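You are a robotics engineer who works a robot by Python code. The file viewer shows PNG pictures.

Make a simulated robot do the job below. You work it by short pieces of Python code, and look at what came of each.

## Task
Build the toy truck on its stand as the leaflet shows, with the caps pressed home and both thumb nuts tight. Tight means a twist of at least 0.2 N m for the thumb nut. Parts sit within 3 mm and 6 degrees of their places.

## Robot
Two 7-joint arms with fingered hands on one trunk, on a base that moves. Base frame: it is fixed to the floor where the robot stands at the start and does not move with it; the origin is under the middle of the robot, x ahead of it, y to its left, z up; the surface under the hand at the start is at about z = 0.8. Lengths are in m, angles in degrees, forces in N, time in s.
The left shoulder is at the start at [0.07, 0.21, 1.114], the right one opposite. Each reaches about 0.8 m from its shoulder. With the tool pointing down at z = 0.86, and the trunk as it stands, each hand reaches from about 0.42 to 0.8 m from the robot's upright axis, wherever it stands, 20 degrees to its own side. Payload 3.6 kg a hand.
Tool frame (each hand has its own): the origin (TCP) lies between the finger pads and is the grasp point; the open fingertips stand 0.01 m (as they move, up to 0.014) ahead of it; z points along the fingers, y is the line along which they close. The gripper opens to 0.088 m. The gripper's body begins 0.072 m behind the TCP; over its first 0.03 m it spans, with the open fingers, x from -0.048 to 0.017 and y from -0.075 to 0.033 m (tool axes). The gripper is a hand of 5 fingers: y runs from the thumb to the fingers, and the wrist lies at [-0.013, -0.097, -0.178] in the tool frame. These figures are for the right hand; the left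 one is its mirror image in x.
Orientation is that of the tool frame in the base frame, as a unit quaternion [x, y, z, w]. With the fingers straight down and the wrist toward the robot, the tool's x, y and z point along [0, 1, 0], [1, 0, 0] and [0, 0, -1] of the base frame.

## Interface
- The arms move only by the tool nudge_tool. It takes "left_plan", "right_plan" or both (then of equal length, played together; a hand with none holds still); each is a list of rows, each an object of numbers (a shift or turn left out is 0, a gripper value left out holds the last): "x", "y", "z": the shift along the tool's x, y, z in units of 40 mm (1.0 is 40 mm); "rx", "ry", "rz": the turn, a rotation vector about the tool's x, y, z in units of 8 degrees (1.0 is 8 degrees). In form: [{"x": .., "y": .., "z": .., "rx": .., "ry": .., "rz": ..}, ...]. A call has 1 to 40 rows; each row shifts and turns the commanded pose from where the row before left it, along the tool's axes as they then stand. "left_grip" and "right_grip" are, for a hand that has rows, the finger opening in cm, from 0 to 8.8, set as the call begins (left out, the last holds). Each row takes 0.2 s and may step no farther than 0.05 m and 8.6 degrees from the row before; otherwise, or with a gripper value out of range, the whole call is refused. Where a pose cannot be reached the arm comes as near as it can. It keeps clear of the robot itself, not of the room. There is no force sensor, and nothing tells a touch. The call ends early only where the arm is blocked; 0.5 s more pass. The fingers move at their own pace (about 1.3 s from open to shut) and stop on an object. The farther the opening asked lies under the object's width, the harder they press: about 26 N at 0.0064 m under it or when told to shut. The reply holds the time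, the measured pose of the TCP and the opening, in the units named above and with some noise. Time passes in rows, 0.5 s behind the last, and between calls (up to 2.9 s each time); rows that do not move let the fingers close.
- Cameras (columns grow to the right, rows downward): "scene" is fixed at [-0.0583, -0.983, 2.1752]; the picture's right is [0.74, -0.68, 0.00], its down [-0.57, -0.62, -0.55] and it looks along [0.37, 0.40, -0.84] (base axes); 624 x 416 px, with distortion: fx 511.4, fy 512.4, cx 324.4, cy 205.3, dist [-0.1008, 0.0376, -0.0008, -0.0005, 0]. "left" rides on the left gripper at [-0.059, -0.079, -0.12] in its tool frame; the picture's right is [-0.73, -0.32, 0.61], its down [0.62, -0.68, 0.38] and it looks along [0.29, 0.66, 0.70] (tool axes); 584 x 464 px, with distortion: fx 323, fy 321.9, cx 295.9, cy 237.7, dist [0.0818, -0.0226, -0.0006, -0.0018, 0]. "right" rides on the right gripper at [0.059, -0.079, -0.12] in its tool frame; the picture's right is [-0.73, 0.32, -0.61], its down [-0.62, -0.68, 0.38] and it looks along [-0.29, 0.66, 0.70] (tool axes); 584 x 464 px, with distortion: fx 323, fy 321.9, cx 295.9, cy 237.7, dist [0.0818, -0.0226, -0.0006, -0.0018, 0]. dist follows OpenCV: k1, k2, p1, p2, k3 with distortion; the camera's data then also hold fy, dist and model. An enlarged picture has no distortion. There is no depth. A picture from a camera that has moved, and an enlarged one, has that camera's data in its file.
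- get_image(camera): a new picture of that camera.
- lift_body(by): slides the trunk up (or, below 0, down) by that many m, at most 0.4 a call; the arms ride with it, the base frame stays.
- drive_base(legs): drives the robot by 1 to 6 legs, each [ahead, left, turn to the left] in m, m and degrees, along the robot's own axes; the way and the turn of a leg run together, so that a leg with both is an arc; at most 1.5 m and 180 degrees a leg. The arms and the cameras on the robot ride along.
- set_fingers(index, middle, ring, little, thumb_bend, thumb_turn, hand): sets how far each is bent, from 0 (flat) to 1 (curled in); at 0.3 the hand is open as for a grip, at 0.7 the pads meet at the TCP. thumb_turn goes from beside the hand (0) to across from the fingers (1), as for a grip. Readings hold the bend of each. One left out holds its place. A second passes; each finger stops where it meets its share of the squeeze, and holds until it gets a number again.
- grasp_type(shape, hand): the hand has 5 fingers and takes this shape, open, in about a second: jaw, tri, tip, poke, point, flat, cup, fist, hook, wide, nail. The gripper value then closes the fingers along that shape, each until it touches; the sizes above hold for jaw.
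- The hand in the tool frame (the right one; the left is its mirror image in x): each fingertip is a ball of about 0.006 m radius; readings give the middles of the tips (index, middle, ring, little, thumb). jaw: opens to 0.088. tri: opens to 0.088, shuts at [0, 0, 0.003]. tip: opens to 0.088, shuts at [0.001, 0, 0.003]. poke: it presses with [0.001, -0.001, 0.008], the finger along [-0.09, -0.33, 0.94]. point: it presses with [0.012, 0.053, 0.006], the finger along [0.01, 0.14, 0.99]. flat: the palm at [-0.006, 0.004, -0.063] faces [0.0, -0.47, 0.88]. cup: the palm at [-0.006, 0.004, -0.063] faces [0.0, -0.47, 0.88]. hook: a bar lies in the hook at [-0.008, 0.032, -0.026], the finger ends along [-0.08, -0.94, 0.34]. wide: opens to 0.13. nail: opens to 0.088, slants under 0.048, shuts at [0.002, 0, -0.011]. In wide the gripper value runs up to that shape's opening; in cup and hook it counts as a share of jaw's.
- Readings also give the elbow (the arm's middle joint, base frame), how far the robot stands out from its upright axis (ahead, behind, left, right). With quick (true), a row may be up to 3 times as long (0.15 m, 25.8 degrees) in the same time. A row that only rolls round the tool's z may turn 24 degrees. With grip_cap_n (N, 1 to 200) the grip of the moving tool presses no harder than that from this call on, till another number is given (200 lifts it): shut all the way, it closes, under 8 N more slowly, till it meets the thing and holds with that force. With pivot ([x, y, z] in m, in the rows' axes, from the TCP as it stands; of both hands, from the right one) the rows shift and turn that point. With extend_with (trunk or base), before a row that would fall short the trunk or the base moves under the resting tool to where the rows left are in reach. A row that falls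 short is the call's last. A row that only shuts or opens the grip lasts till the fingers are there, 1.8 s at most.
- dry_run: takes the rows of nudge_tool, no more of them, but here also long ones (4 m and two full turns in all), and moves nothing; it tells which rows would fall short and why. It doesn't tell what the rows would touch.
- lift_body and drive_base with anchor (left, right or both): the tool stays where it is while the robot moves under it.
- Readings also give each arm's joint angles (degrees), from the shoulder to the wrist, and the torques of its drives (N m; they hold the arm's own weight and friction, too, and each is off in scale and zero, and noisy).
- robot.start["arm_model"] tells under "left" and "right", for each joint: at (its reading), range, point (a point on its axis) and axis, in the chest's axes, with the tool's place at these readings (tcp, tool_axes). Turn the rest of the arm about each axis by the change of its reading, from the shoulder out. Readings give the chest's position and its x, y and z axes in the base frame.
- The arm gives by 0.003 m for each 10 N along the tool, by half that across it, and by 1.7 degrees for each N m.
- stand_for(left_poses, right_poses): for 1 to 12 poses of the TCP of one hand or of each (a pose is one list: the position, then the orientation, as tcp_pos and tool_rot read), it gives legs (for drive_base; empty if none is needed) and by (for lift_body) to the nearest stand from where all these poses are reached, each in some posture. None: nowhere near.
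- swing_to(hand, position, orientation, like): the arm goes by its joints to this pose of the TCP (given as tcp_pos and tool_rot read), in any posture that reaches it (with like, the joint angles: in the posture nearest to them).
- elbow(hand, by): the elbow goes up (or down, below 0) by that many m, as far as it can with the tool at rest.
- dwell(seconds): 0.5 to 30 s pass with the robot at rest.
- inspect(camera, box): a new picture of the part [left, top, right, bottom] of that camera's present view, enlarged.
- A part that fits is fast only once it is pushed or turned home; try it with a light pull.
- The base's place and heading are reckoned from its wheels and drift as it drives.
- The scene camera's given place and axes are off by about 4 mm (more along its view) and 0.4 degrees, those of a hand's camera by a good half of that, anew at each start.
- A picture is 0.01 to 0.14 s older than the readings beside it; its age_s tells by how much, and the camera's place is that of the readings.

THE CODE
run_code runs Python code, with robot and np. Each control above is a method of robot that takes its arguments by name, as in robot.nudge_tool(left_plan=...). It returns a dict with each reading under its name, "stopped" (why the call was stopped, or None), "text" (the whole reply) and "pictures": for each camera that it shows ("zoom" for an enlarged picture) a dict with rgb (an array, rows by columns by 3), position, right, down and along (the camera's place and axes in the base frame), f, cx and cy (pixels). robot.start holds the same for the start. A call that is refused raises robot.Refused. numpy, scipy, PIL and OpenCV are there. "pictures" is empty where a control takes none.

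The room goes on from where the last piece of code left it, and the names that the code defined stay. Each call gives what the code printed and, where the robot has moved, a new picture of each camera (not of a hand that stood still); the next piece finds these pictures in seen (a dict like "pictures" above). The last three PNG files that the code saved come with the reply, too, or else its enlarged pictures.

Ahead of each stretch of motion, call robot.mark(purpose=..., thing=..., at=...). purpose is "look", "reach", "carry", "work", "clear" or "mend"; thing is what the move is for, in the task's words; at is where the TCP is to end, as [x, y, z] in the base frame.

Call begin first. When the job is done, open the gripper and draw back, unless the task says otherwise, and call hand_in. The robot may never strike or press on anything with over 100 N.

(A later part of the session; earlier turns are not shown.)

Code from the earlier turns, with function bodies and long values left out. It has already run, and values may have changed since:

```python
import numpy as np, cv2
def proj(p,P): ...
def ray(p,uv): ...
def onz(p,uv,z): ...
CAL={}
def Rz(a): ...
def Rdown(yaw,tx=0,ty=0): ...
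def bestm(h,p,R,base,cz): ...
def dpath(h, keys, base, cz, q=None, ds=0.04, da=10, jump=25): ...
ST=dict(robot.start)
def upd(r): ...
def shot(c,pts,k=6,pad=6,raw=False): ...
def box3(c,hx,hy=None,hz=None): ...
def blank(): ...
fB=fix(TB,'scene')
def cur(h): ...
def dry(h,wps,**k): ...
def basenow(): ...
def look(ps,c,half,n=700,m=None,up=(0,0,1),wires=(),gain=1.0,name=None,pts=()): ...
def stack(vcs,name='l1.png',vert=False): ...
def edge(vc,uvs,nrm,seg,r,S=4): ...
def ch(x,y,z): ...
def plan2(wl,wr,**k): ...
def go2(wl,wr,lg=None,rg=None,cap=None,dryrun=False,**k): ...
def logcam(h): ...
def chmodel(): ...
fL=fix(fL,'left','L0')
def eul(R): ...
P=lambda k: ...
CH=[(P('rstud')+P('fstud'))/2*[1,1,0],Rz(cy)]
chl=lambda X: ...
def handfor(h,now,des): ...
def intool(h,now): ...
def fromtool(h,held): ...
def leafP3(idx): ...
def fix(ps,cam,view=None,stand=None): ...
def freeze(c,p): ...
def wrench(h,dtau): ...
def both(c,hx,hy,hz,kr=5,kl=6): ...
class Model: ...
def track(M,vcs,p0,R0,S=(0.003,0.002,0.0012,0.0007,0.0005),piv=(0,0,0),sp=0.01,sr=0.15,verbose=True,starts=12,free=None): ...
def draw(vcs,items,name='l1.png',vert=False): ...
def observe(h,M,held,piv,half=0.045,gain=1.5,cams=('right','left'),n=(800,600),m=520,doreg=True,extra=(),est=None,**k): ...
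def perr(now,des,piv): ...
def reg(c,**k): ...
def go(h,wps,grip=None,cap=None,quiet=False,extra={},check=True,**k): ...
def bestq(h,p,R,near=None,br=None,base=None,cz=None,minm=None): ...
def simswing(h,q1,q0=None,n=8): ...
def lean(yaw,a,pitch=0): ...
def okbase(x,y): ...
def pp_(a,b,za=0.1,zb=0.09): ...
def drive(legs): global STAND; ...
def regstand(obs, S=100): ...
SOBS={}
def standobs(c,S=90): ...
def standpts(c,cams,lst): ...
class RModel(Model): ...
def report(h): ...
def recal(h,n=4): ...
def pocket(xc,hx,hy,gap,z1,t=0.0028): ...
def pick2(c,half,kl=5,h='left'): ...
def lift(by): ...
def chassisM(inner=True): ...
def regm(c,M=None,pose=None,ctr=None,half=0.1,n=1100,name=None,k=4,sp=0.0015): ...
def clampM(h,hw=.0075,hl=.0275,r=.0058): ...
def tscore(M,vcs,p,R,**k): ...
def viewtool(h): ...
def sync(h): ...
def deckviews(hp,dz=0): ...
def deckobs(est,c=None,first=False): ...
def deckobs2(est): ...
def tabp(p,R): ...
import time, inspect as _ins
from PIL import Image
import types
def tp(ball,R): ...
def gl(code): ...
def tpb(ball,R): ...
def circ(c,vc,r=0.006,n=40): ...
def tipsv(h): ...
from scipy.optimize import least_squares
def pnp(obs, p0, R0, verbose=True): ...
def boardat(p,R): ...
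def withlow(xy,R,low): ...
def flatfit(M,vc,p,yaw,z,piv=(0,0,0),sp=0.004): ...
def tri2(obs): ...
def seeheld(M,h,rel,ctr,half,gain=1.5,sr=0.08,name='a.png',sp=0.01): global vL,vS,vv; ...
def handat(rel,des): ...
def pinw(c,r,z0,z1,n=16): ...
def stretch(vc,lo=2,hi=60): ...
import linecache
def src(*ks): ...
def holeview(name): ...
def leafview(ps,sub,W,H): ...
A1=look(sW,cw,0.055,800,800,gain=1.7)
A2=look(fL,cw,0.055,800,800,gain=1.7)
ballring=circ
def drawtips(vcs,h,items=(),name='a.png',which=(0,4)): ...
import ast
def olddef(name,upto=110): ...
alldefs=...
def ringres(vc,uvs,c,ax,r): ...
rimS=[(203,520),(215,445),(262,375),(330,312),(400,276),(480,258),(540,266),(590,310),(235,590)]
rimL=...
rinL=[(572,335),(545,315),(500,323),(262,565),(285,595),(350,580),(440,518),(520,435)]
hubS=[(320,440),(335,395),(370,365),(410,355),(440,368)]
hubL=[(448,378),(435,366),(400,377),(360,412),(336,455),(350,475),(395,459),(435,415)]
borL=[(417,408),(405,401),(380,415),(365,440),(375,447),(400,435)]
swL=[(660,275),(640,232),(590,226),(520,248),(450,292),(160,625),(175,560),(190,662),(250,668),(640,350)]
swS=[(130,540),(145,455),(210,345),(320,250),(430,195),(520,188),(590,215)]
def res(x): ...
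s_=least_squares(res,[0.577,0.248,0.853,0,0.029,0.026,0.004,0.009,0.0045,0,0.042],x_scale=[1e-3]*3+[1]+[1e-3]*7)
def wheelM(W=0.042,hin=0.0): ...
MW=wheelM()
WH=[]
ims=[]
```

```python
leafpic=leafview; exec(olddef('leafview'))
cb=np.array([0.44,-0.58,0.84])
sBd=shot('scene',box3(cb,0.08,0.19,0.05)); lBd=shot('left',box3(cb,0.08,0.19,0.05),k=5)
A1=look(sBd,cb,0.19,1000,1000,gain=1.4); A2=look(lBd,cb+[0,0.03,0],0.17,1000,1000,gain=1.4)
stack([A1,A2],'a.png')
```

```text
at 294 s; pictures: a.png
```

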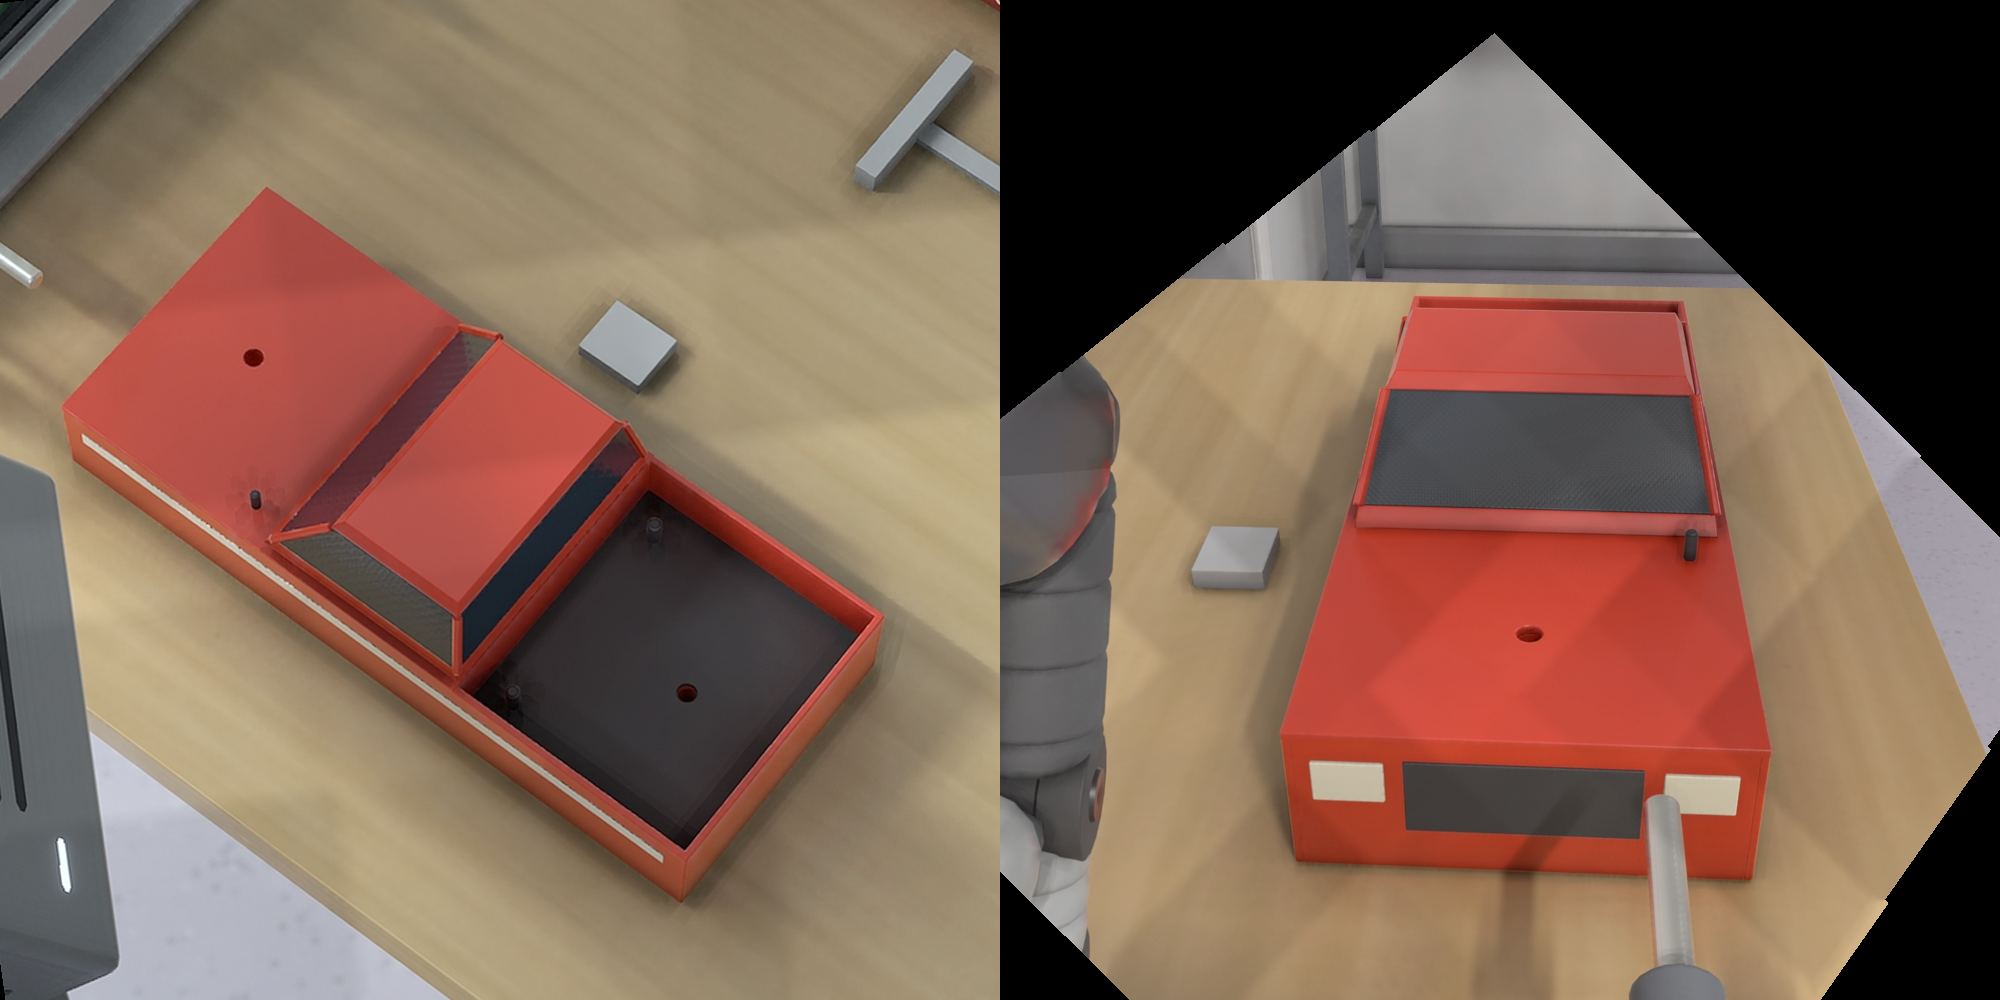

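```python
pk={'hoodFL':((63,408),(770,750)),'hoodFR':((267,187),(283,736)),'hole':((253,357),(529,634)),'antpin':((255,494),(691,534)),'botFL':((74,460),(752,879)),
'bedRL':((684,856),(685,301)),'bedRR':((883,616),(414,296)),'roofRL':((461,604),(676,313)),'roofRR':((614,421),(415,308)),'roofFL':((343,521),(688,376)),'roofFR':((503,345),(398,370)),'wsL':((270,541),(722,516)),'wsR':((459,324),(354,505))}
BX={}
for k_,(ua,ub) in pk.items():
    X,e_=tri2([(A1,ua),(A2,ub)]); BX[k_]=X; print(k_,np.round(X,4),e_)
print('botRL',onz(A1,(681,901),0.7993),'botFL',onz(A1,(74,460),0.7993))
for z in (0.81,0.812,0.815,0.818): print(z,'bedhole',onz(A1,(686,692),z),np.linalg.norm(onz(A1,(686,692),z)[:2]-BX['hole'][:2]))
print('axle end',ch(-0.092,-0.12,0.862),onz(A1,(35,279),0.862),onz(A2,(662,806),0.862))
blank()
```

```text
hoodFL [ 0.3639 -0.4263  0.8442] [np.float64(0.0), np.float64(0.0)]
hoodFR [ 0.4871 -0.4238  0.8438] [np.float64(0.5), np.float64(0.5)]
hole [ 0.4262 -0.469   0.8449] [np.float64(0.1), np.float64(0.1)]
antpin [ 0.379  -0.5108  0.8539] [np.float64(0.0), np.float64(0.0)]
botFL [ 0.3638 -0.4259  0.7988] [np.float64(0.1), np.float64(0.1)]
bedRL [ 0.3681 -0.7232  0.8447] [np.float64(0.3), np.float64(0.3)]
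bedRR [ 0.4911 -0.7227  0.8437] [np.float64(0.3), np.float64(0.3)]
roofRL [ 0.3811 -0.6089  0.8856] [np.float64(0.4), np.float64(0.4)]
roofRR [ 0.4746 -0.6064  0.8858] [np.float64(0.0), np.float64(0.0)]
roofFL [ 0.3799 -0.5545  0.8862] [np.float64(0.1), np.float64(0.1)]
roofFR [ 0.4737 -0.5543  0.8855] [np.float64(0.1), np.float64(0.1)]
wsL [ 0.3683 -0.5268  0.851 ] [np.float64(0.2), np.float64(0.2)]
wsR [ 0.4847 -0.5241  0.8517] [np.float64(0.3), np.float64(0.3)]
botRL [ 0.3682 -0.7244  0.7993] botFL [ 0.3638 -0.4262  0.7993]
0.81 bedhole [ 0.4325 -0.6766  0.81  ] 0.2077542046071745
0.812 bedhole [ 0.4318 -0.6771  0.812 ] 0.20818203479966124
0.815 bedhole [ 0.4307 -0.6778  0.815 ] 0.20882862686354417
0.818 bedhole [ 0.4296 -0.6784  0.818 ] 0.2094809871489558
axle end [ 0.3938 -0.3883  0.862 ] [ 0.3932 -0.3884  0.862 ] [ 0.3936 -0.3868  0.862 ]
at 294 s; pictures: l1.png
```

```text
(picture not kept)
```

```python
WY=[0.0225,0.0959,0.1699,0.2430]; WX=[0.5770,0.5753,0.5742,0.5731]
def wheelkeys(i,side,xa,ya,yb_):
    # pick yaw ya, place yaw yb_ (continuous)
    pk_=np.array([WX[i],WY[i]+0.022,0.896]); seat=ch(xa,side*0.094,0.9025); pre=ch(xa,side*0.15,0.9025)
    ks=[(pk_+[0,0,0.04],Rdown(ya)),(pk_,Rdown(ya)),(pk_+[0,-0.02,0.03],Rdown(ya))]
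    if side<0:
        ks+=[(np.array([0.50,-0.16,1.012]),Rdown(ya)),(np.array([0.49,-0.38,1.012]),Rdown(ya)),(pre+[0,0,0.08],Rdown(ya))]
    else:
        mid=np.array([0.52,-0.04,0.95])
        ks+=[(pk_*0.3+mid*0.7,Rdown(ya+(yb_-ya)/3)),(mid,Rdown(ya+(yb_-ya)*2/3)),(pre+[0,0.02,0.02],Rdown(yb_))]
    return ks+[(pre,Rdown(yb_)),(seat,Rdown(yb_))]
import itertools
t0=time.time(); out=[]
for h in('left','right'):
  for ya,yb_ in[(-89,-89),(91,91),(-89,91),(-89,-269),(91,-89),(91,271)]:
    side=-1 if ya==yb_ else 1
    res_=[]
    for bx,by,bh,cz in itertools.product([0.0,0.06],[-0.45,-0.3,-0.15,0,0.15],[-30,0,30],[1.22,1.32]):
        m=99
        for i,xa in ([(0,-0.092),(3,0.092)]):
            ks=wheelkeys(i,side,xa,ya,yb_)
            m=min(m,min(bestm(h,*ks[j],(bx,by,bh),cz) for j in(1,4,-2,-1)))
            if m<0: break
        res_.append((round(float(m)),bx,by,bh,cz))
    res_.sort(reverse=True); print(h,ya,yb_,res_[:5])
print(time.time()-t0); blank()
```

```text
left -89 -89 [(15, 0.06, -0.15, -30, 1.32), (14, 0.06, -0.15, -30, 1.22), (5, 0.0, -0.15, -30, 1.22), (-7, 0.06, -0.45, -30, 1.22), (-33, 0.06, -0.15, 30, 1.22)]
left 91 91 [(1, 0.06, -0.3, -30, 1.32), (1, 0.0, -0.3, -30, 1.32), (-1, 0.06, -0.45, -30, 1.22), (-1, 0.0, -0.45, -30, 1.22), (-2, 0.06, -0.3, -30, 1.22)]
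left -89 91 [(0, 0.06, -0.15, -30, 1.32), (-1, 0.06, -0.15, -30, 1.22), (-1, 0.0, -0.15, -30, 1.22), (-1, 0.0, -0.3, -30, 1.32), (-3, 0.06, -0.15, 0, 1.22)]
left -89 -269 [(4, 0.06, -0.15, -30, 1.32), (0, 0.06, -0.15, -30, 1.22), (0, 0.0, -0.3, 0, 1.22), (-1, 0.0, -0.15, -30, 1.22), (-1, 0.0, -0.3, -30, 1.32)]
left 91 -89 [(22, 0.0, -0.3, -30, 1.32), (16, 0.06, -0.45, -30, 1.22), (13, 0.06, -0.3, -30, 1.32), (12, 0.0, -0.15, -30, 1.32), (8, 0.06, -0.3, 0, 1.32)]
left 91 271 [(13, 0.06, -0.3, -30, 1.32), (12, 0.0, -0.15, -30, 1.32), (8, 0.0, -0.3, -30, 1.22), (7, 0.06, -0.15, -30, 1.32), (7, 0.06, -0.3, 0, 1.32)]
right -89 -89 [(2, 0.06, 0.15, 30, 1.32), (0, 0.06, 0.15, 30, 1.22), (0, 0.0, 0.15, 30, 1.32), (-1, 0.06, 0, 30, 1.22), (-1, 0.0, 0, 30, 1.22)]
right 91 91 [(13, 0.06, 0, 30, 1.32), (12, 0.06, 0, 30, 1.22), (2, 0.0, 0, 30, 1.22), (-2, 0.06, 0.15, 0, 1.32), (-3, 0.06, -0.3, 30, 1.22)]
right -89 91 [(2, 0.06, 0.15, 30, 1.32), (0, 0.06, 0.15, 30, 1.22), (0, 0.0, 0.15, 30, 1.32), (-1, 0.0, 0, 30, 1.22), (-2, 0.06, 0, 30, 1.22)]
right -89 -269 [(2, 0.06, 0.15, 30, 1.32), (0, 0.06, 0.15, 30, 1.22), (0, 0.0, 0.15, 30, 1.32), (-1, 0.0, 0, 30, 1.22), (-2, 0.06, 0, 30, 1.22)]
right 91 -89 [(5, 0.0, 0.15, 30, 1.32), (3, 0.0, 0, 30, 1.22), (2, 0.06, 0.15, 30, 1.32), (2, 0.0, 0.15, 30, 1.22), (0, 0.0, 0.15, 0, 1.22)]
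right 91 271 [(5, 0.0, 0.15, 30, 1.32), (3, 0.0, 0, 30, 1.22), (2, 0.06, 0.15, 30, 1.32), (2, 0.0, 0.15, 30, 1.22), (0, 0.0, 0.15, 0, 1.32)]
6.14259934425354
at 294 s; pictures: l1.png
```

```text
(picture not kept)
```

```python
def wgrip(c,yaw,a,r=0.0405):
    R=lean(yaw,a); return np.array(c)-R[:,2]*r,R
def wc_pick(i): return np.array([WX[i],WY[i]+0.022,0.8555])
def bestlean(h,cs_,yaw,base,cz,As=(0,-20,20)):
    o=[(min(bestm(h,*wgrip(c,yaw,a),base,cz) for c in cs_)-abs(a)*0.15,a) for a in As]; return max(o)
t0=time.time(); RESW=[]
for bx,by,bh,cz in itertools.product([0.0,0.06],[-0.4,-0.3,-0.2,-0.1,0],[-60,-45,-30,-15,0],[1.2,1.3]):
    base=(bx,by,bh); h='left'; row={}
    row['pk01']=min(bestlean(h,[wc_pick(i)],-89,base,cz) for i in(0,1))
    row['pl-']=min(bestlean(h,[ch(xa,-0.15,0.862),ch(xa,-0.094,0.862)],-89,base,cz) for xa in(-0.092,0.092))
    row['pk23']=min(bestlean(h,[wc_pick(i)],91,base,cz) for i in(2,3))
    row['pl+']=min(bestlean(h,[ch(xa,0.15,0.862),ch(xa,0.094,0.862)],-89,base,cz) for xa in(-0.092,0.092))
    RESW.append((base,cz,row))
print(time.time()-t0)
def showtop(keys,n=6):
    L=sorted(RESW,key=lambda r:-min(r[2][k][0] for k in keys))
    for r_ in L[:n]: print(r_[0],r_[1],{k:(round(float(v[0])),v[1]) for k,v in r_[2].items()})
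    print()
showtop(['pk01','pl-']); showtop(['pk23','pl+']); showtop(['pk01','pl-','pk23','pl+']); blank()
```

```text
6.637227773666382
(0.0, -0.2, -30) 1.3 {'pk01': (43, 20), 'pl-': (45, -20), 'pk23': (30, 0), 'pl+': (30, -20)}
(0.0, 0, -60) 1.3 {'pk01': (42, 0), 'pl-': (49, -20), 'pk23': (32, 0), 'pl+': (22, -20)}
(0.0, -0.1, -45) 1.3 {'pk01': (40, 20), 'pl-': (46, -20), 'pk23': (30, 0), 'pl+': (24, -20)}
(0.0, 0, -45) 1.2 {'pk01': (39, 0), 'pl-': (40, 20), 'pk23': (24, 20), 'pl+': (16, -20)}
(0.06, 0, -60) 1.3 {'pk01': (37, -20), 'pl-': (42, -20), 'pk23': (28, 0), 'pl+': (12, -20)}
(0.06, -0.1, -45) 1.3 {'pk01': (42, 0), 'pl-': (37, -20), 'pk23': (28, 20), 'pl+': (14, -20)}

(0.0, -0.3, -30) 1.3 {'pk01': (17, 20), 'pl-': (34, -20), 'pk23': (37, 0), 'pl+': (32, -20)}
(0.06, -0.4, -45) 1.3 {'pk01': (-99, 0), 'pl-': (14, -20), 'pk23': (38, -20), 'pl+': (31, -20)}
(0.0, -0.4, -15) 1.3 {'pk01': (-99, 0), 'pl-': (37, -20), 'pk23': (36, -20), 'pl+': (31, 0)}
(0.0, -0.4, -30) 1.3 {'pk01': (-99, 0), 'pl-': (30, -20), 'pk23': (36, -20), 'pl+': (30, -20)}
(0.0, -0.2, -30) 1.3 {'pk01': (43, 20), 'pl-': (45, -20), 'pk23': (30, 0), 'pl+': (30, -20)}
(0.0, -0.3, -15) 1.3 {'pk01': (25, 20), 'pl-': (40, -20), 'pk23': (31, 0), 'pl+': (29, -20)}

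(0.0, -0.2, -30) 1.3 {'pk01': (43, 20), 'pl-': (45, -20), 'pk23': (30, 0), 'pl+': (30, -20)}
(0.06, -0.3, -15) 1.3 {'pk01': (32, 20), 'pl-': (34, -20), 'pk23': (29, 20), 'pl+': (27, -20)}
(0.0, -0.3, -15) 1.3 {'pk01': (25, 20), 'pl-': (40, -20), 'pk23': (31, 0), 'pl+': (29, -20)}
(0.0, -0.2, -45) 1.3 {'pk01': (29, 20), 'pl-': (33, -20), 'pk23': (37, 0), 'pl+': (24, -20)}
(0.0, -0.1, -30) 1.3 {'pk01': (42, 0), 'pl-': (33, 20), 'pk23': (24, 20), 'pl+': (31, -20)}
(0.0, -0.1, -45) 1.3 {'pk01': (40, 20), 'pl-': (46, -20), 'pk23': (30, 0), 'pl+': (24, -20)}
at 294 s; pictures: l1.png
```

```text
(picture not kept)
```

```python
base=(0.0,-0.22,-30)
for cz in (1.26,1.30,1.34):
  print('cz',cz)
  for nm,c_,yaw in [('pk0',wc_pick(0),-89),('pk1',wc_pick(1),-89),('pk2',wc_pick(2),91),('pk3',wc_pick(3),91),('F-',ch(-.092,-.15,.862),-89),('R-',ch(.092,-.15,.862),-89),('F+',ch(-.092,.15,.862),-89),('F+s',ch(-.092,.094,.862),-89),('R+',ch(.092,.15,.862),-89),('R+s',ch(.092,.094,.862),-89)]:
    print(' ',nm,[(a_,round(float(bestm('left',*wgrip(c_,yaw,a_),base,cz)))) for a_ in(-30,-20,-10,0,10,20,30)])
blank()
```

```text
cz 1.26
  pk0 [(-30, -99), (-20, 3), (-10, 16), (0, 27), (10, 44), (20, 48), (30, 44)]
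  pk1 [(-30, -99), (-20, -99), (-10, 6), (0, 17), (10, 33), (20, 42), (30, 45)]
  pk2 [(-30, 27), (-20, 30), (-10, 30), (0, 32), (10, 35), (20, 29), (30, 17)]
  pk3 [(-30, 34), (-20, 37), (-10, 39), (0, 38), (10, 36), (20, 28), (30, 10)]
  F- [(-30, 43), (-20, 46), (-10, 39), (0, 33), (10, 28), (20, 24), (30, 16)]
  R- [(-30, -99), (-20, 26), (-10, 38), (0, 45), (10, 48), (20, 47), (30, 43)]
  F+ [(-30, 33), (-20, 28), (-10, 19), (0, 12), (10, 6), (20, 2), (30, 0)]
  F+s [(-30, 37), (-20, 27), (-10, 19), (0, 11), (10, 5), (20, 1), (30, -1)]
  R+ [(-30, 7), (-20, 21), (-10, 31), (0, 41), (10, 42), (20, 34), (30, 28)]
  R+s [(-30, 11), (-20, 25), (-10, 35), (0, 42), (10, 41), (20, 33), (30, 28)]
cz 1.3
  pk0 [(-30, -99), (-20, 0), (-10, 18), (0, 31), (10, 38), (20, 53), (30, 50)]
  pk1 [(-30, -99), (-20, -99), (-10, 4), (0, 20), (10, 26), (20, 42), (30, 46)]
  pk2 [(-30, 26), (-20, 28), (-10, 29), (0, 32), (10, 35), (20, 28), (30, 14)]
  pk3 [(-30, 33), (-20, 36), (-10, 38), (0, 39), (10, 35), (20, 26), (30, -99)]
  F- [(-30, 42), (-20, 48), (-10, 45), (0, 38), (10, 33), (20, 28), (30, 18)]
  R- [(-30, -99), (-20, 17), (-10, 39), (0, 47), (10, 50), (20, 50), (30, 45)]
  F+ [(-30, 37), (-20, 33), (-10, 25), (0, 18), (10, 12), (20, 8), (30, 7)]
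  F+s [(-30, 39), (-20, 33), (-10, 24), (0, 17), (10, 11), (20, 7), (30, 6)]
  R+ [(-30, 4), (-20, 22), (-10, 33), (0, 45), (10, 47), (20, 39), (30, 34)]
  R+s [(-30, 9), (-20, 26), (-10, 37), (0, 47), (10, 46), (20, 39), (30, 33)]
cz 1.34
  pk0 [(-30, -99), (-20, -99), (-10, 17), (0, 31), (10, 44), (20, 54), (30, 56)]
  pk1 [(-30, -99), (-20, -99), (-10, -99), (0, 19), (10, 32), (20, 41), (30, 42)]
  pk2 [(-30, 25), (-20, 27), (-10, 30), (0, 33), (10, 35), (20, 26), (30, -99)]
  pk3 [(-30, 33), (-20, 36), (-10, 38), (0, 38), (10, 34), (20, 23), (30, -99)]
  F- [(-30, 42), (-20, 49), (-10, 50), (0, 44), (10, 39), (20, 30), (30, 26)]
  R- [(-30, -99), (-20, -99), (-10, 38), (0, 49), (10, 53), (20, 52), (30, 49)]
  F+ [(-30, 38), (-20, 40), (-10, 31), (0, 24), (10, 19), (20, 15), (30, 15)]
  F+s [(-30, 42), (-20, 39), (-10, 31), (0, 23), (10, 18), (20, 15), (30, 14)]
  R+ [(-30, -99), (-20, 21), (-10, 35), (0, 47), (10, 53), (20, 46), (30, 41)]
  R+s [(-30, -1), (-20, 25), (-10, 38), (0, 48), (10, 52), (20, 45), (30, 40)]
at 294 s; pictures: l1.png
```

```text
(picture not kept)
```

```python
cz=1.335; base=(0.0,-0.21,-30)
for i,side,xa,ya,yb_ in [(0,-1,-0.092,-89,-89),(1,-1,0.092,-89,-89),(2,1,0.092,91,-89),(3,1,-0.092,91,-89)]:
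    ks=wheelkeys(i,side,xa,ya,yb_); o=dpath('left',ks,base,cz); print(i,round(float(o[0]),1),o[1] if o[0]<-5 else o[1][[1,-1]].tolist())
ks=[(ch(0.092,-0.094,0.96),Rdown(-89)),((0.57,-0.1,0.99),Rdown(-30)),((0.57,0.05,0.97),Rdown(30)),((0.574,0.19,0.94),Rdown(91))]
o=dpath('left',ks,base,cz); print(o)
p_,R_=cur('left'); Rp=Rdown(-89); ballo=np.array([-0.0014,0.0007,0.0031])
def pk_(b): return np.array(b)-Rp@ballo
wp=[(pk_((0.45,-0.36,0.925)),Rp,0.035),(pk_((0.431,-0.405,0.875)),Rp,0.03),(pk_((0.431,-0.409,0.837)),Rp,0.015),(pk_((0.431,-0.443,0.837)),Rp,0.01)]
dry('left',wp); blank()
```

```text
0 27.1 [[14.0, 76.0, -48.0, 66.0, 136.0, -54.0, -104.0], [64.0, 42.0, -107.0, 108.0, 39.0, -31.0, 30.0]]
1 17.9 [[18.0, 76.0, -56.0, 51.0, 147.0, -63.0, -117.0], [67.0, 37.0, -100.0, 68.0, 109.0, -30.0, -45.0]]
2 6.2 [[67.0, 9.0, 116.0, 79.0, -95.0, -34.0, 41.0], [88.0, -0.0, 140.0, 83.0, -72.0, -71.0, -154.0]]
3 12.1 [[2.0, 80.0, -43.0, 69.0, 55.0, -65.0, 125.0], [-24.0, 39.0, -2.0, 122.0, 59.0, -62.0, -44.0]]
(np.float64(6.052087854322763), array([[  74.,   41., -101.,   77.,  105.,  -33.,  -36.],
       [   3.,   83.,  -31.,  117.,   41.,  -40.,   50.],
       [ -37.,  107.,  -14.,  115.,   30.,  -53.,  130.],
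       [ -60.,  110.,    0.,   86.,   74.,  -57.,  145.]]))
dry 14 rows: every row is in reach
left fingertips at the last pose, as now bent (base frame): [[0.429, -0.433, 0.839], [0.438, -0.432, 0.88], [0.452, -0.429, 0.887], [0.463, -0.427, 0.893], [0.426, -0.432, 0.876]]
at 294 s; pictures: scene, l1.png
```

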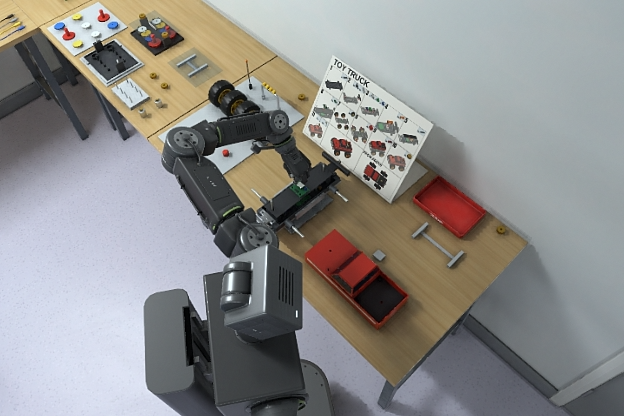

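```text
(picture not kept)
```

```python
robot.mark(purpose='work',thing='red body (slide it clear of the front axle)',at=[float(v) for v in pk_((0.429,-0.441,0.838))])
wp=[(pk_((0.45,-0.36,0.928)),Rp,0.035),(pk_((0.43,-0.403,0.875)),Rp,0.03),(pk_((0.429,-0.407,0.838)),Rp,0.015),(pk_((0.429,-0.441,0.838)),Rp,0.01)]
go('left',wp)
robot.mark(purpose='clear',thing='red body',at=[0.45,-0.41,0.885])
go('left',[(pk_((0.43,-0.432,0.845)),Rp,0.012),(np.array([0.47,-0.41,0.885]),Rp,0.03)])
sBd=shot('scene',box3(cb,0.08,0.21,0.05))
A1=look(sBd,cb,0.2,800,800,gain=1.4,name='a.png')
```

```text
left t 297.7 at [ 0.4279 -0.4414  0.8417] err mm [-2.5 -1.2  0.6] deg [-0.23  0.11 -0.16] grip 0.0 q [58.3, 110.3, -98.7, 127.2, 119.9, -29.9, -72.9] cz 1.1639
left t 299.2 at [ 0.4679 -0.4119  0.8874] err mm [-2.1 -1.9  2.4] deg [-0.12  0.34 -0.16] grip 0.0 q [62.9, 113.1, -92.1, 120.4, 127.3, -43.7, -76.6] cz 1.1639
at 299 s; pictures: scene, left, a.png
```

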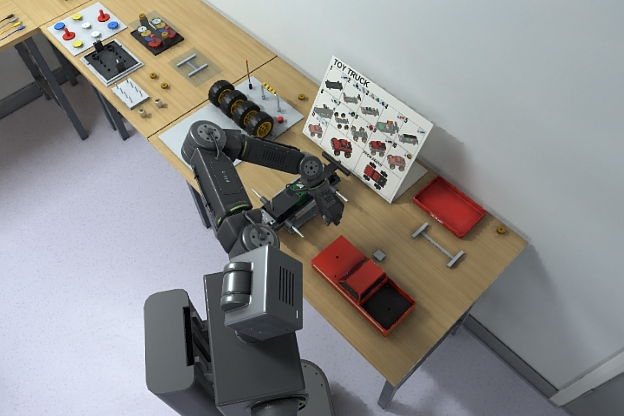

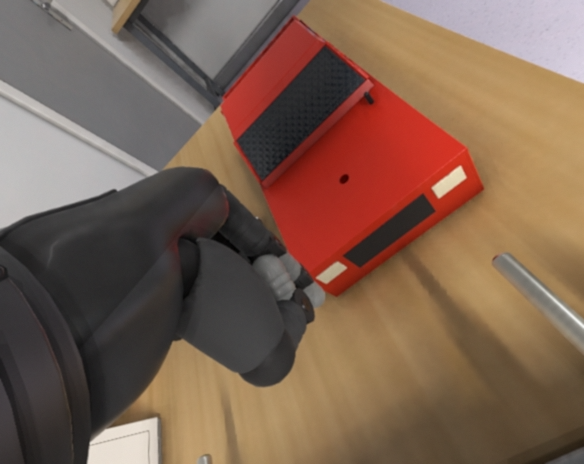

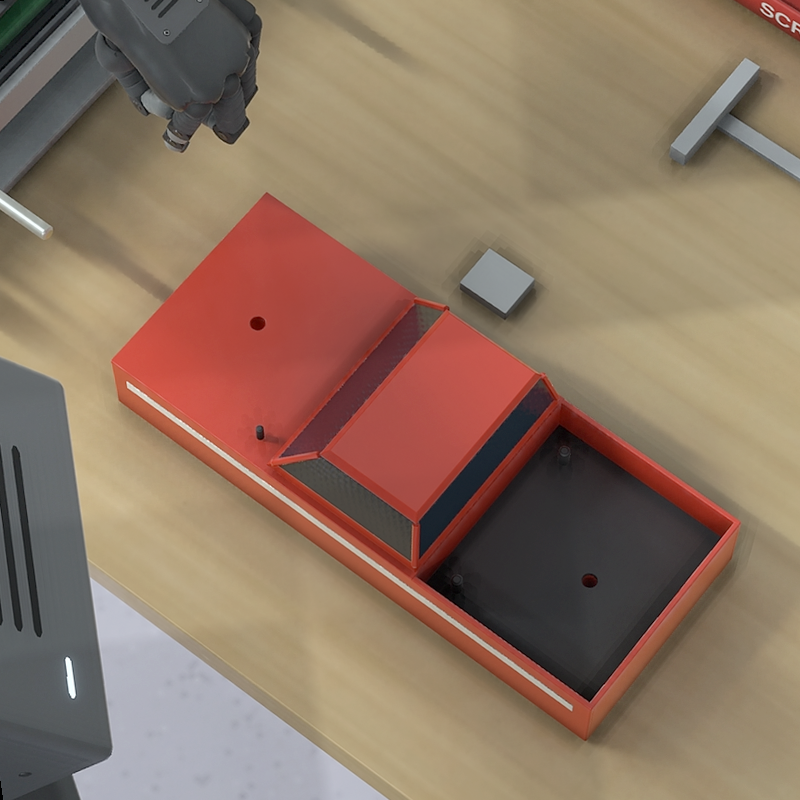

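```python
print([np.round(onz(A1,uv,0.8445),4) for uv in[(111,361),(266,193),(258,323),(739,522),(587,705)]])
robot.mark(purpose='reach',thing='wheel',at=[0.577,0.0445,0.896])
lift(0.17)
b0,_=basenow(); d_=Rz(-b0[2])@np.array([0.0-b0[0],-0.21-b0[1],0]); print(b0,d_)
drive([[float(d_[0]),float(d_[1]),0]])
upd(robot.grasp_type(shape='tri',hand='left'))
print(basenow(), cur('left')[0], cur('right')[0])
```

```text
[array([ 0.3644, -0.4548,  0.8445]), array([ 0.4873, -0.4533,  0.8445]), array([ 0.427 , -0.4985,  0.8445]), array([ 0.4906, -0.7519,  0.8445]), array([ 0.3688, -0.7513,  0.8445])]
left t 301.9 at [ 0.4686 -0.4127  1.0545] err mm [-1.4 -2.7 -0.5] deg [-0.12  0.34 -0.16] grip 0.0 q [60.4, 113.5, -90.0, 120.7, 128.5, -43.3, -77.2] cz 1.3301
right t 301.9 at [ 0.2764 -1.2169  1.0211] err mm [ 0.3  1.1 -0.3] deg [-0.15  0.04 -0.16] grip 0.0321 q [70.5, 76.1, -93.0, 102.5, 47.8, -34.4, 48.0] cz 1.3301
(np.float64(0.016244647765590987), np.float64(-0.6179109862461002), -31.0) [-0.224   0.3413  0.    ]
base [0.0032, -0.2104, -31.1] cz 1.3297 []
((np.float64(0.0012098043239817586), np.float64(-0.22034877289743918), -31.1), 1.3298) [ 0.4505 -0.0095  1.056 ] [ 0.2589 -0.8135  1.0236]
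at 305 s; pictures: scene, right, left
```

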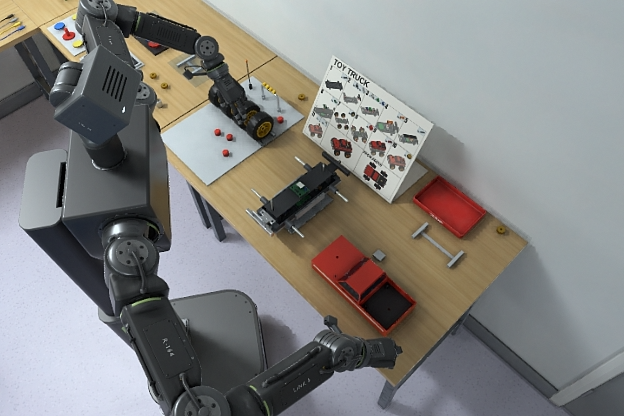

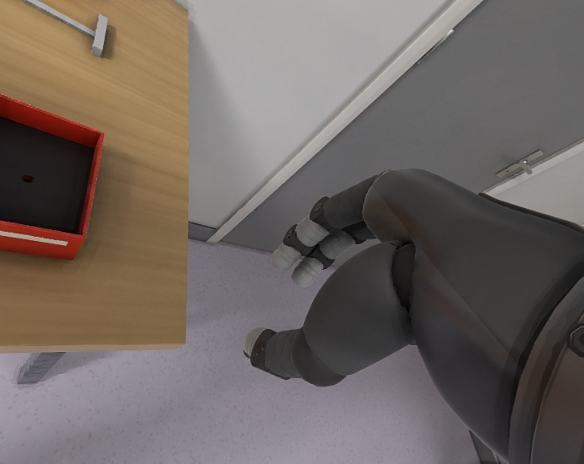

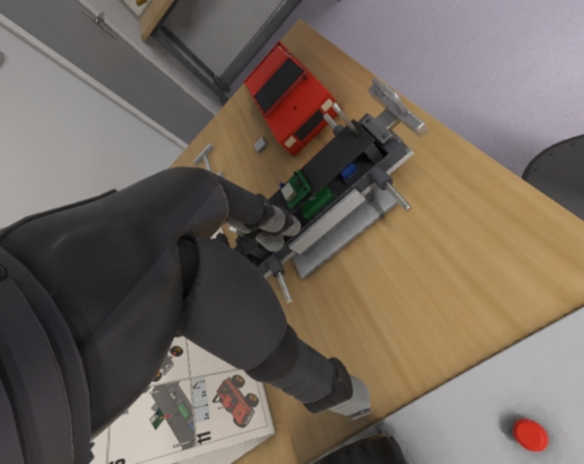

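```python
print(olddef('regstand'))
print(standobs('left'))
pts_=[('axF+',ch(-0.092,0.12,0.862)),('axR+',ch(0.092,0.12,0.862)),('fstud',ch(-0.105,0,0.947)),('cap',np.array([0.433,0.062,0.8223])),('hole',np.array([0.427,-0.4985,0.8445]))]
CC=[]
for nm,X in pts_:
    s_=shot('left',box3(X,0.015,0.015,0.015),k=6); CC.append(look(s_,X,0.02,360,pts=[X],gain=1.3))
stack(CC,'a.png')
print([np.round(P(n_),4) for n_ in('cap1','cap2','fstud')], [k[1] for k in CAL if k[0]=='p'])
```

```text
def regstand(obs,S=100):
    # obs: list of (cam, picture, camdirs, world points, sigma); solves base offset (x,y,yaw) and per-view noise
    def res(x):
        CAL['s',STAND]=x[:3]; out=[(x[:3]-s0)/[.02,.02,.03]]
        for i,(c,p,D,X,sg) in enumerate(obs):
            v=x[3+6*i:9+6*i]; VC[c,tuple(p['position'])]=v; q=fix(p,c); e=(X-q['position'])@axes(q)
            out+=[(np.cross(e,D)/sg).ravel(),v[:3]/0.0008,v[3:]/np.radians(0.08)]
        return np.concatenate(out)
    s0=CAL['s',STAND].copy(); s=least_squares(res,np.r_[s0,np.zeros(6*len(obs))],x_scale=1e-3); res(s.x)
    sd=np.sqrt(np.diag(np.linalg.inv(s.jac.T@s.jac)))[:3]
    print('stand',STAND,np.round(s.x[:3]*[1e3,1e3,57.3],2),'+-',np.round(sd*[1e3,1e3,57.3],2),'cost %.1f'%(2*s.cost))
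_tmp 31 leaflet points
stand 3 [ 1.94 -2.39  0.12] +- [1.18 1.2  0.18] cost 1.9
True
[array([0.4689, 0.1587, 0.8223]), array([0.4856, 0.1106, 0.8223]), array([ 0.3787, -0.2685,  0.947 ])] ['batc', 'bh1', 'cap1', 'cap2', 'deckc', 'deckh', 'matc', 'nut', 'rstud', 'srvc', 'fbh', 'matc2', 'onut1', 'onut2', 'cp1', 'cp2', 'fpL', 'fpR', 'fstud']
at 306 s; pictures: a.png
```

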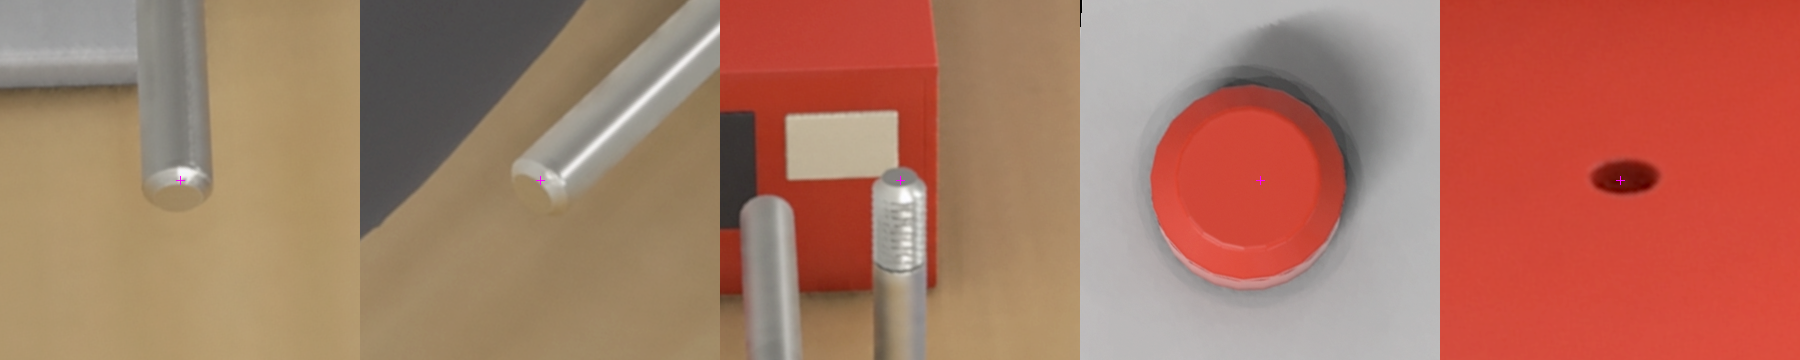

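```python
standpts('left',CC,[(2,(898-720,177),ch(-0.105,0,0.947)),(4,(1624-1440,176),np.array([0.427,-0.4985,0.8445]))])
def axleM(xa,side,L=0.12):
    M=Model().tube((xa,side*0.076,0.862),(xa,side*(L-0.003),0.862),0.004,12).ring((xa,side*L,0.862),0.0028,1,side,12).ring((xa,side*(L-0.0013),0.862),0.004,1,side,16,True).ring((xa,side*0.072,0.862),0.009,1,side,20,True)
    return M
ims=[]
for side in(1,-1):
    row=[]
    for xa in(-0.092,0.092):
        X=ch(xa,side*0.1,0.862); vs_=[]
        for c in('left','scene'):
            s_=shot(c,box3(X,0.02,0.035,0.015),k=6); vs_.append(look(s_,X,0.032,440,gain=1.3))
        M=axleM(xa,side,0.121)
        use=vs_ if not(side<0 and xa>0) else vs_[1:]
        o=track(M,use,*CH,piv=(xa,side*0.1,0.862),sp=0.001,sr=0.003,starts=6,S=(0.002,0.0012,0.0007,0.0005))
        for v in vs_: draw([v],[(M,*CH)]); row.append(v['im'])
    ims.append(np.hstack(row))
Image.fromarray(np.vstack(ims)).save('a.png')
```

```text
stand 3 [-45.07  17.18 -10.86] +- [0.76 0.94 0.11] cost 9922.0
track dp [ 0.2 -0.4 -1.1] +- [0.3 0.3 0.4] drot [0. 0. 0.] +- [0.3 0.3 0.3] score [0.08 0.48]
track dp [-0.2 -1.1 -0.8] +- [0.7 0.9 1.5] drot [ 0.  0. -0.] +- [0.3 0.3 0.3] score [0.01 0.53]
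track dp [-0.6 -0.5 -0.4] +- [0.6 0.8 1.6] drot [ 0.  0. -0.] +- [0.3 0.3 0.3] score [0.02 0.54]
track dp [-0.5 -0.7 -0.6] +- [0.8 0.8 1.6] drot [0. 0. 0.] +- [0.3 0.3 0.3] score [0.46]
at 306 s; pictures: l1.png, a.png
```

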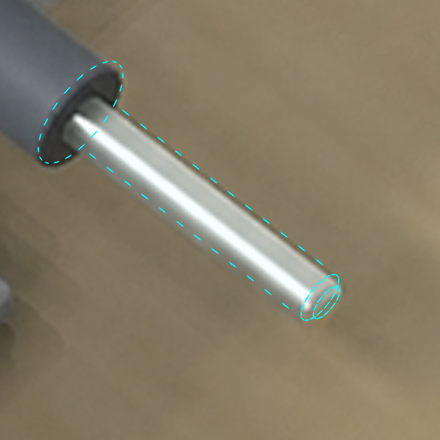

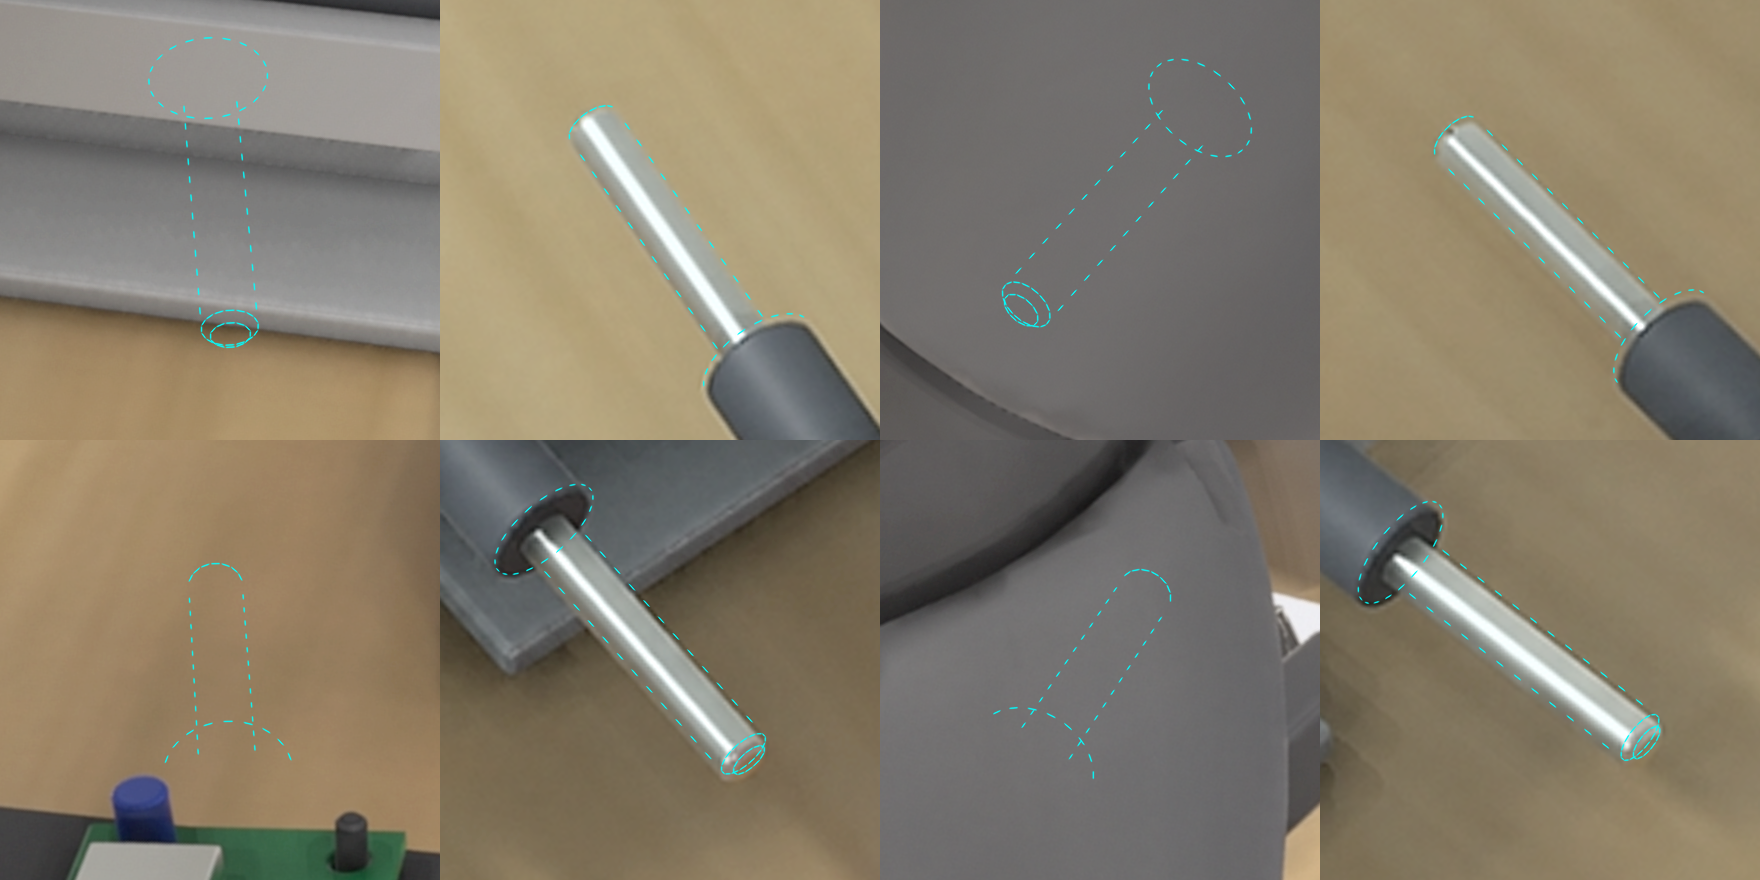

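```python
SOBS[3].pop(); CAL['s',3]=CAL['s',2].copy(); regstand(SOBS[3])
standpts('left',CC,[(2,(898,177),ch(-0.105,0,0.947)),(4,(1624,176),np.array([0.427,-0.4985,0.8445]))])
ims=[]
for side in(1,-1):
    row=[]
    for xa in(-0.092,0.092):
        X=ch(xa,side*0.1,0.862); vs_=[]
        for c in('left','scene'):
            s_=shot(c,box3(X,0.02,0.035,0.015),k=6); vs_.append(look(s_,X,0.032,440,gain=1.3))
        M=axleM(xa,side,0.121)
        use=vs_ if not(side<0 and xa>0) else vs_[1:]
        o=track(M,use,*CH,piv=(xa,side*0.1,0.862),sp=0.001,sr=0.003,starts=6,S=(0.002,0.0012,0.0007,0.0005))
        for v in vs_: draw([v],[(M,*CH)]); row.append(v['im'])
    ims.append(np.hstack(row))
Image.fromarray(np.vstack(ims)).save('l1.png')
```

```text
stand 3 [ 1.94 -2.39  0.12] +- [1.18 1.2  0.18] cost 1.9
stand 3 [ 1.92 -2.51  0.21] +- [0.77 0.92 0.11] cost 2.7
track dp [ 0.   0.1 -1.7] +- [0.2 0.3 0.4] drot [-0. -0.  0.] +- [0.3 0.3 0.3] score [0.47 0.46]
track dp [ 0.3 -0.1 -2.4] +- [0.2 0.2 0.4] drot [-0. -0.  0.] +- [0.3 0.3 0.3] score [0.46 0.54]
track dp [-0.1  0.2 -1.8] +- [0.1 0.2 0.3] drot [-0. -0. -0.] +- [0.3 0.3 0.3] score [0.62 0.54]
track dp [-0.5 -0.7 -0.6] +- [0.8 0.8 1.6] drot [0. 0. 0.] +- [0.3 0.3 0.3] score [0.45]
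at 306 s; pictures: l1.png
```

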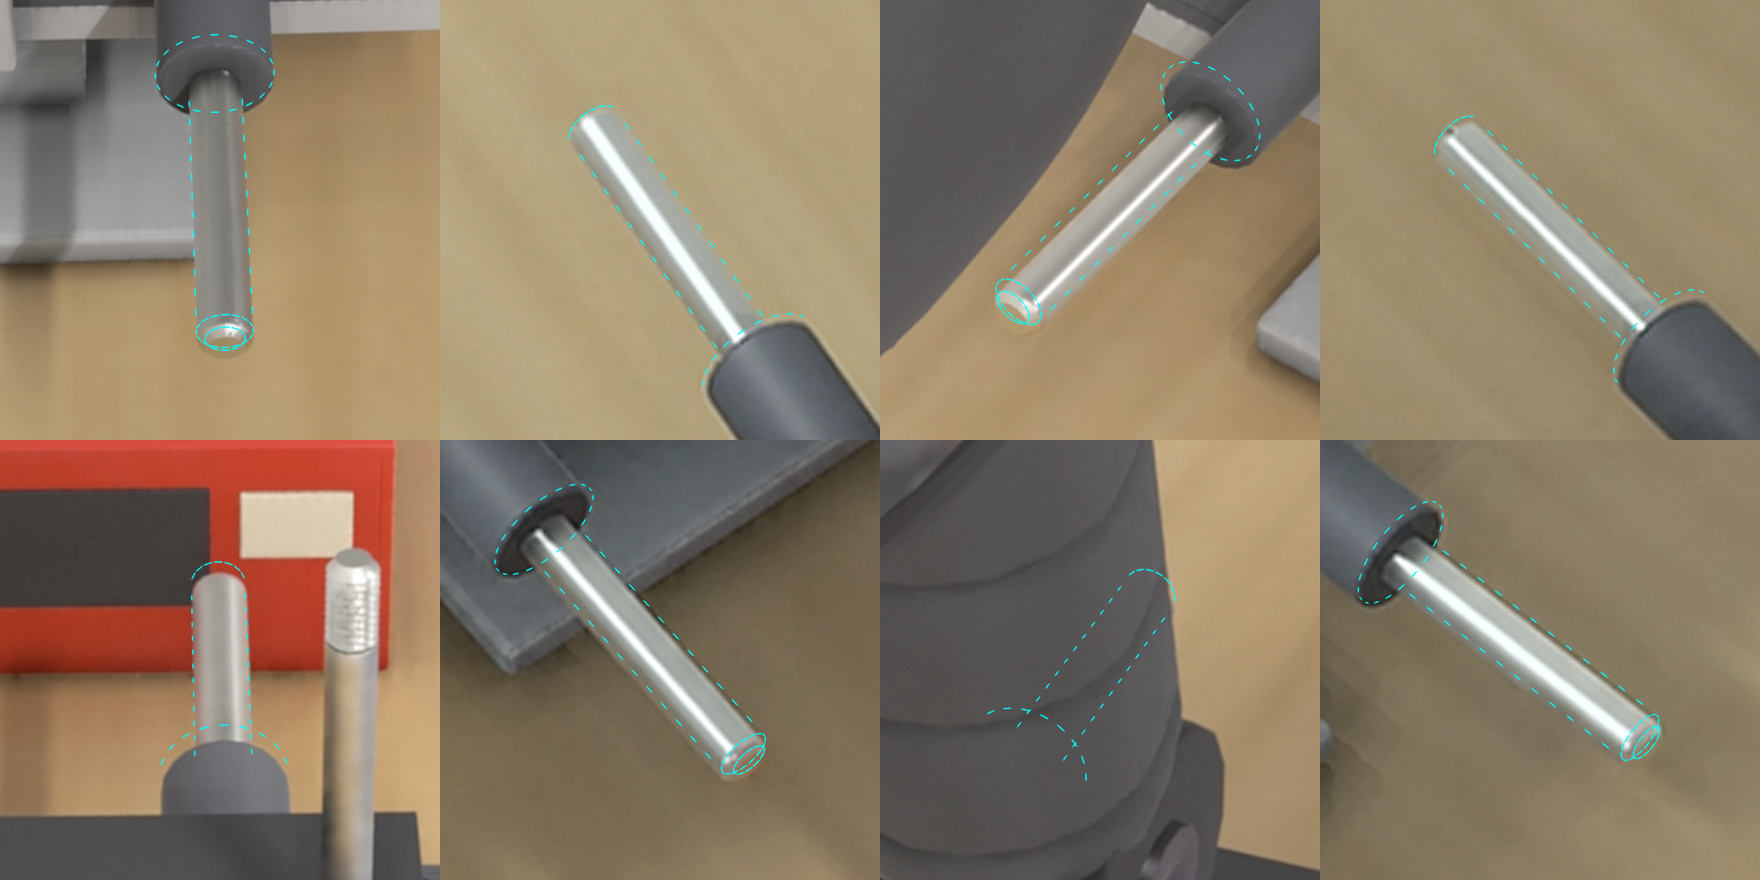

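```python
print(olddef('chassisM'))
ZA=0.860
def axleM(xa,side,M=None,L=0.121,bare=True):
    M=Model() if M is None else M
    if bare: M.tube((xa,side*0.076,ZA),(xa,side*(L-0.003),ZA),0.004,12).ring((xa,side*L,ZA),0.0028,1,side,12).ring((xa,side*(L-0.0013),ZA),0.004,1,side,16,True).ring((xa,side*0.0715,ZA),0.0088,1,side,20,True)
    M.tube((xa,side*0.048,ZA),(xa,side*0.069,ZA),0.009,8)
    return M
M4=Model()
for side in(1,-1):
    for xa in(-0.092,0.092): axleM(xa,side,M4)
X=ch(0,0,0.86); vl=look(shot('left',box3(X,0.11,0.13,0.02),k=5),X,0.17,1400,1200,gain=1.3); vs=look(shot('scene',box3(X,0.11,0.13,0.02),k=6),X,0.17,1400,1200,gain=1.3)
o=track(M4,[vl,vs],*CH,piv=(0,0,0.86),sp=0.001,sr=0.003,starts=6,S=(0.002,0.0012,0.0007,0.0005))
o=track(M4,[vs],*CH,piv=(0,0,0.86),sp=[0.001,0.001,1e-5],sr=[1e-5,1e-5,0.003],starts=6,S=(0.002,0.0012,0.0007,0.0005))
blank()
```

```text
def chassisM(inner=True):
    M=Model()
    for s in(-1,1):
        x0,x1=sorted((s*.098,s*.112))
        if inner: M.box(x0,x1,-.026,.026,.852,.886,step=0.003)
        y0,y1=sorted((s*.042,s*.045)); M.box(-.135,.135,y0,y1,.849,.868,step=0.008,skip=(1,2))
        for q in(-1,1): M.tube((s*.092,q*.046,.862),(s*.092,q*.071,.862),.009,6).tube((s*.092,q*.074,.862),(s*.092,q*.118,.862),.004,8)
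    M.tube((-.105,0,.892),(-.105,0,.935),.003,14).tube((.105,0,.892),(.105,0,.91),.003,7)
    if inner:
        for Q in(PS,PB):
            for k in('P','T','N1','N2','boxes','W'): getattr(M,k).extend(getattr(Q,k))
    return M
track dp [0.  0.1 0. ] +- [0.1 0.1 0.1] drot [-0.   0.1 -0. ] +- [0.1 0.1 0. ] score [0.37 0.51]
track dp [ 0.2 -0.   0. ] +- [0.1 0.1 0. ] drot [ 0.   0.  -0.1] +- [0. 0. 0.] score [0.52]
at 306 s; pictures: l1.png
```

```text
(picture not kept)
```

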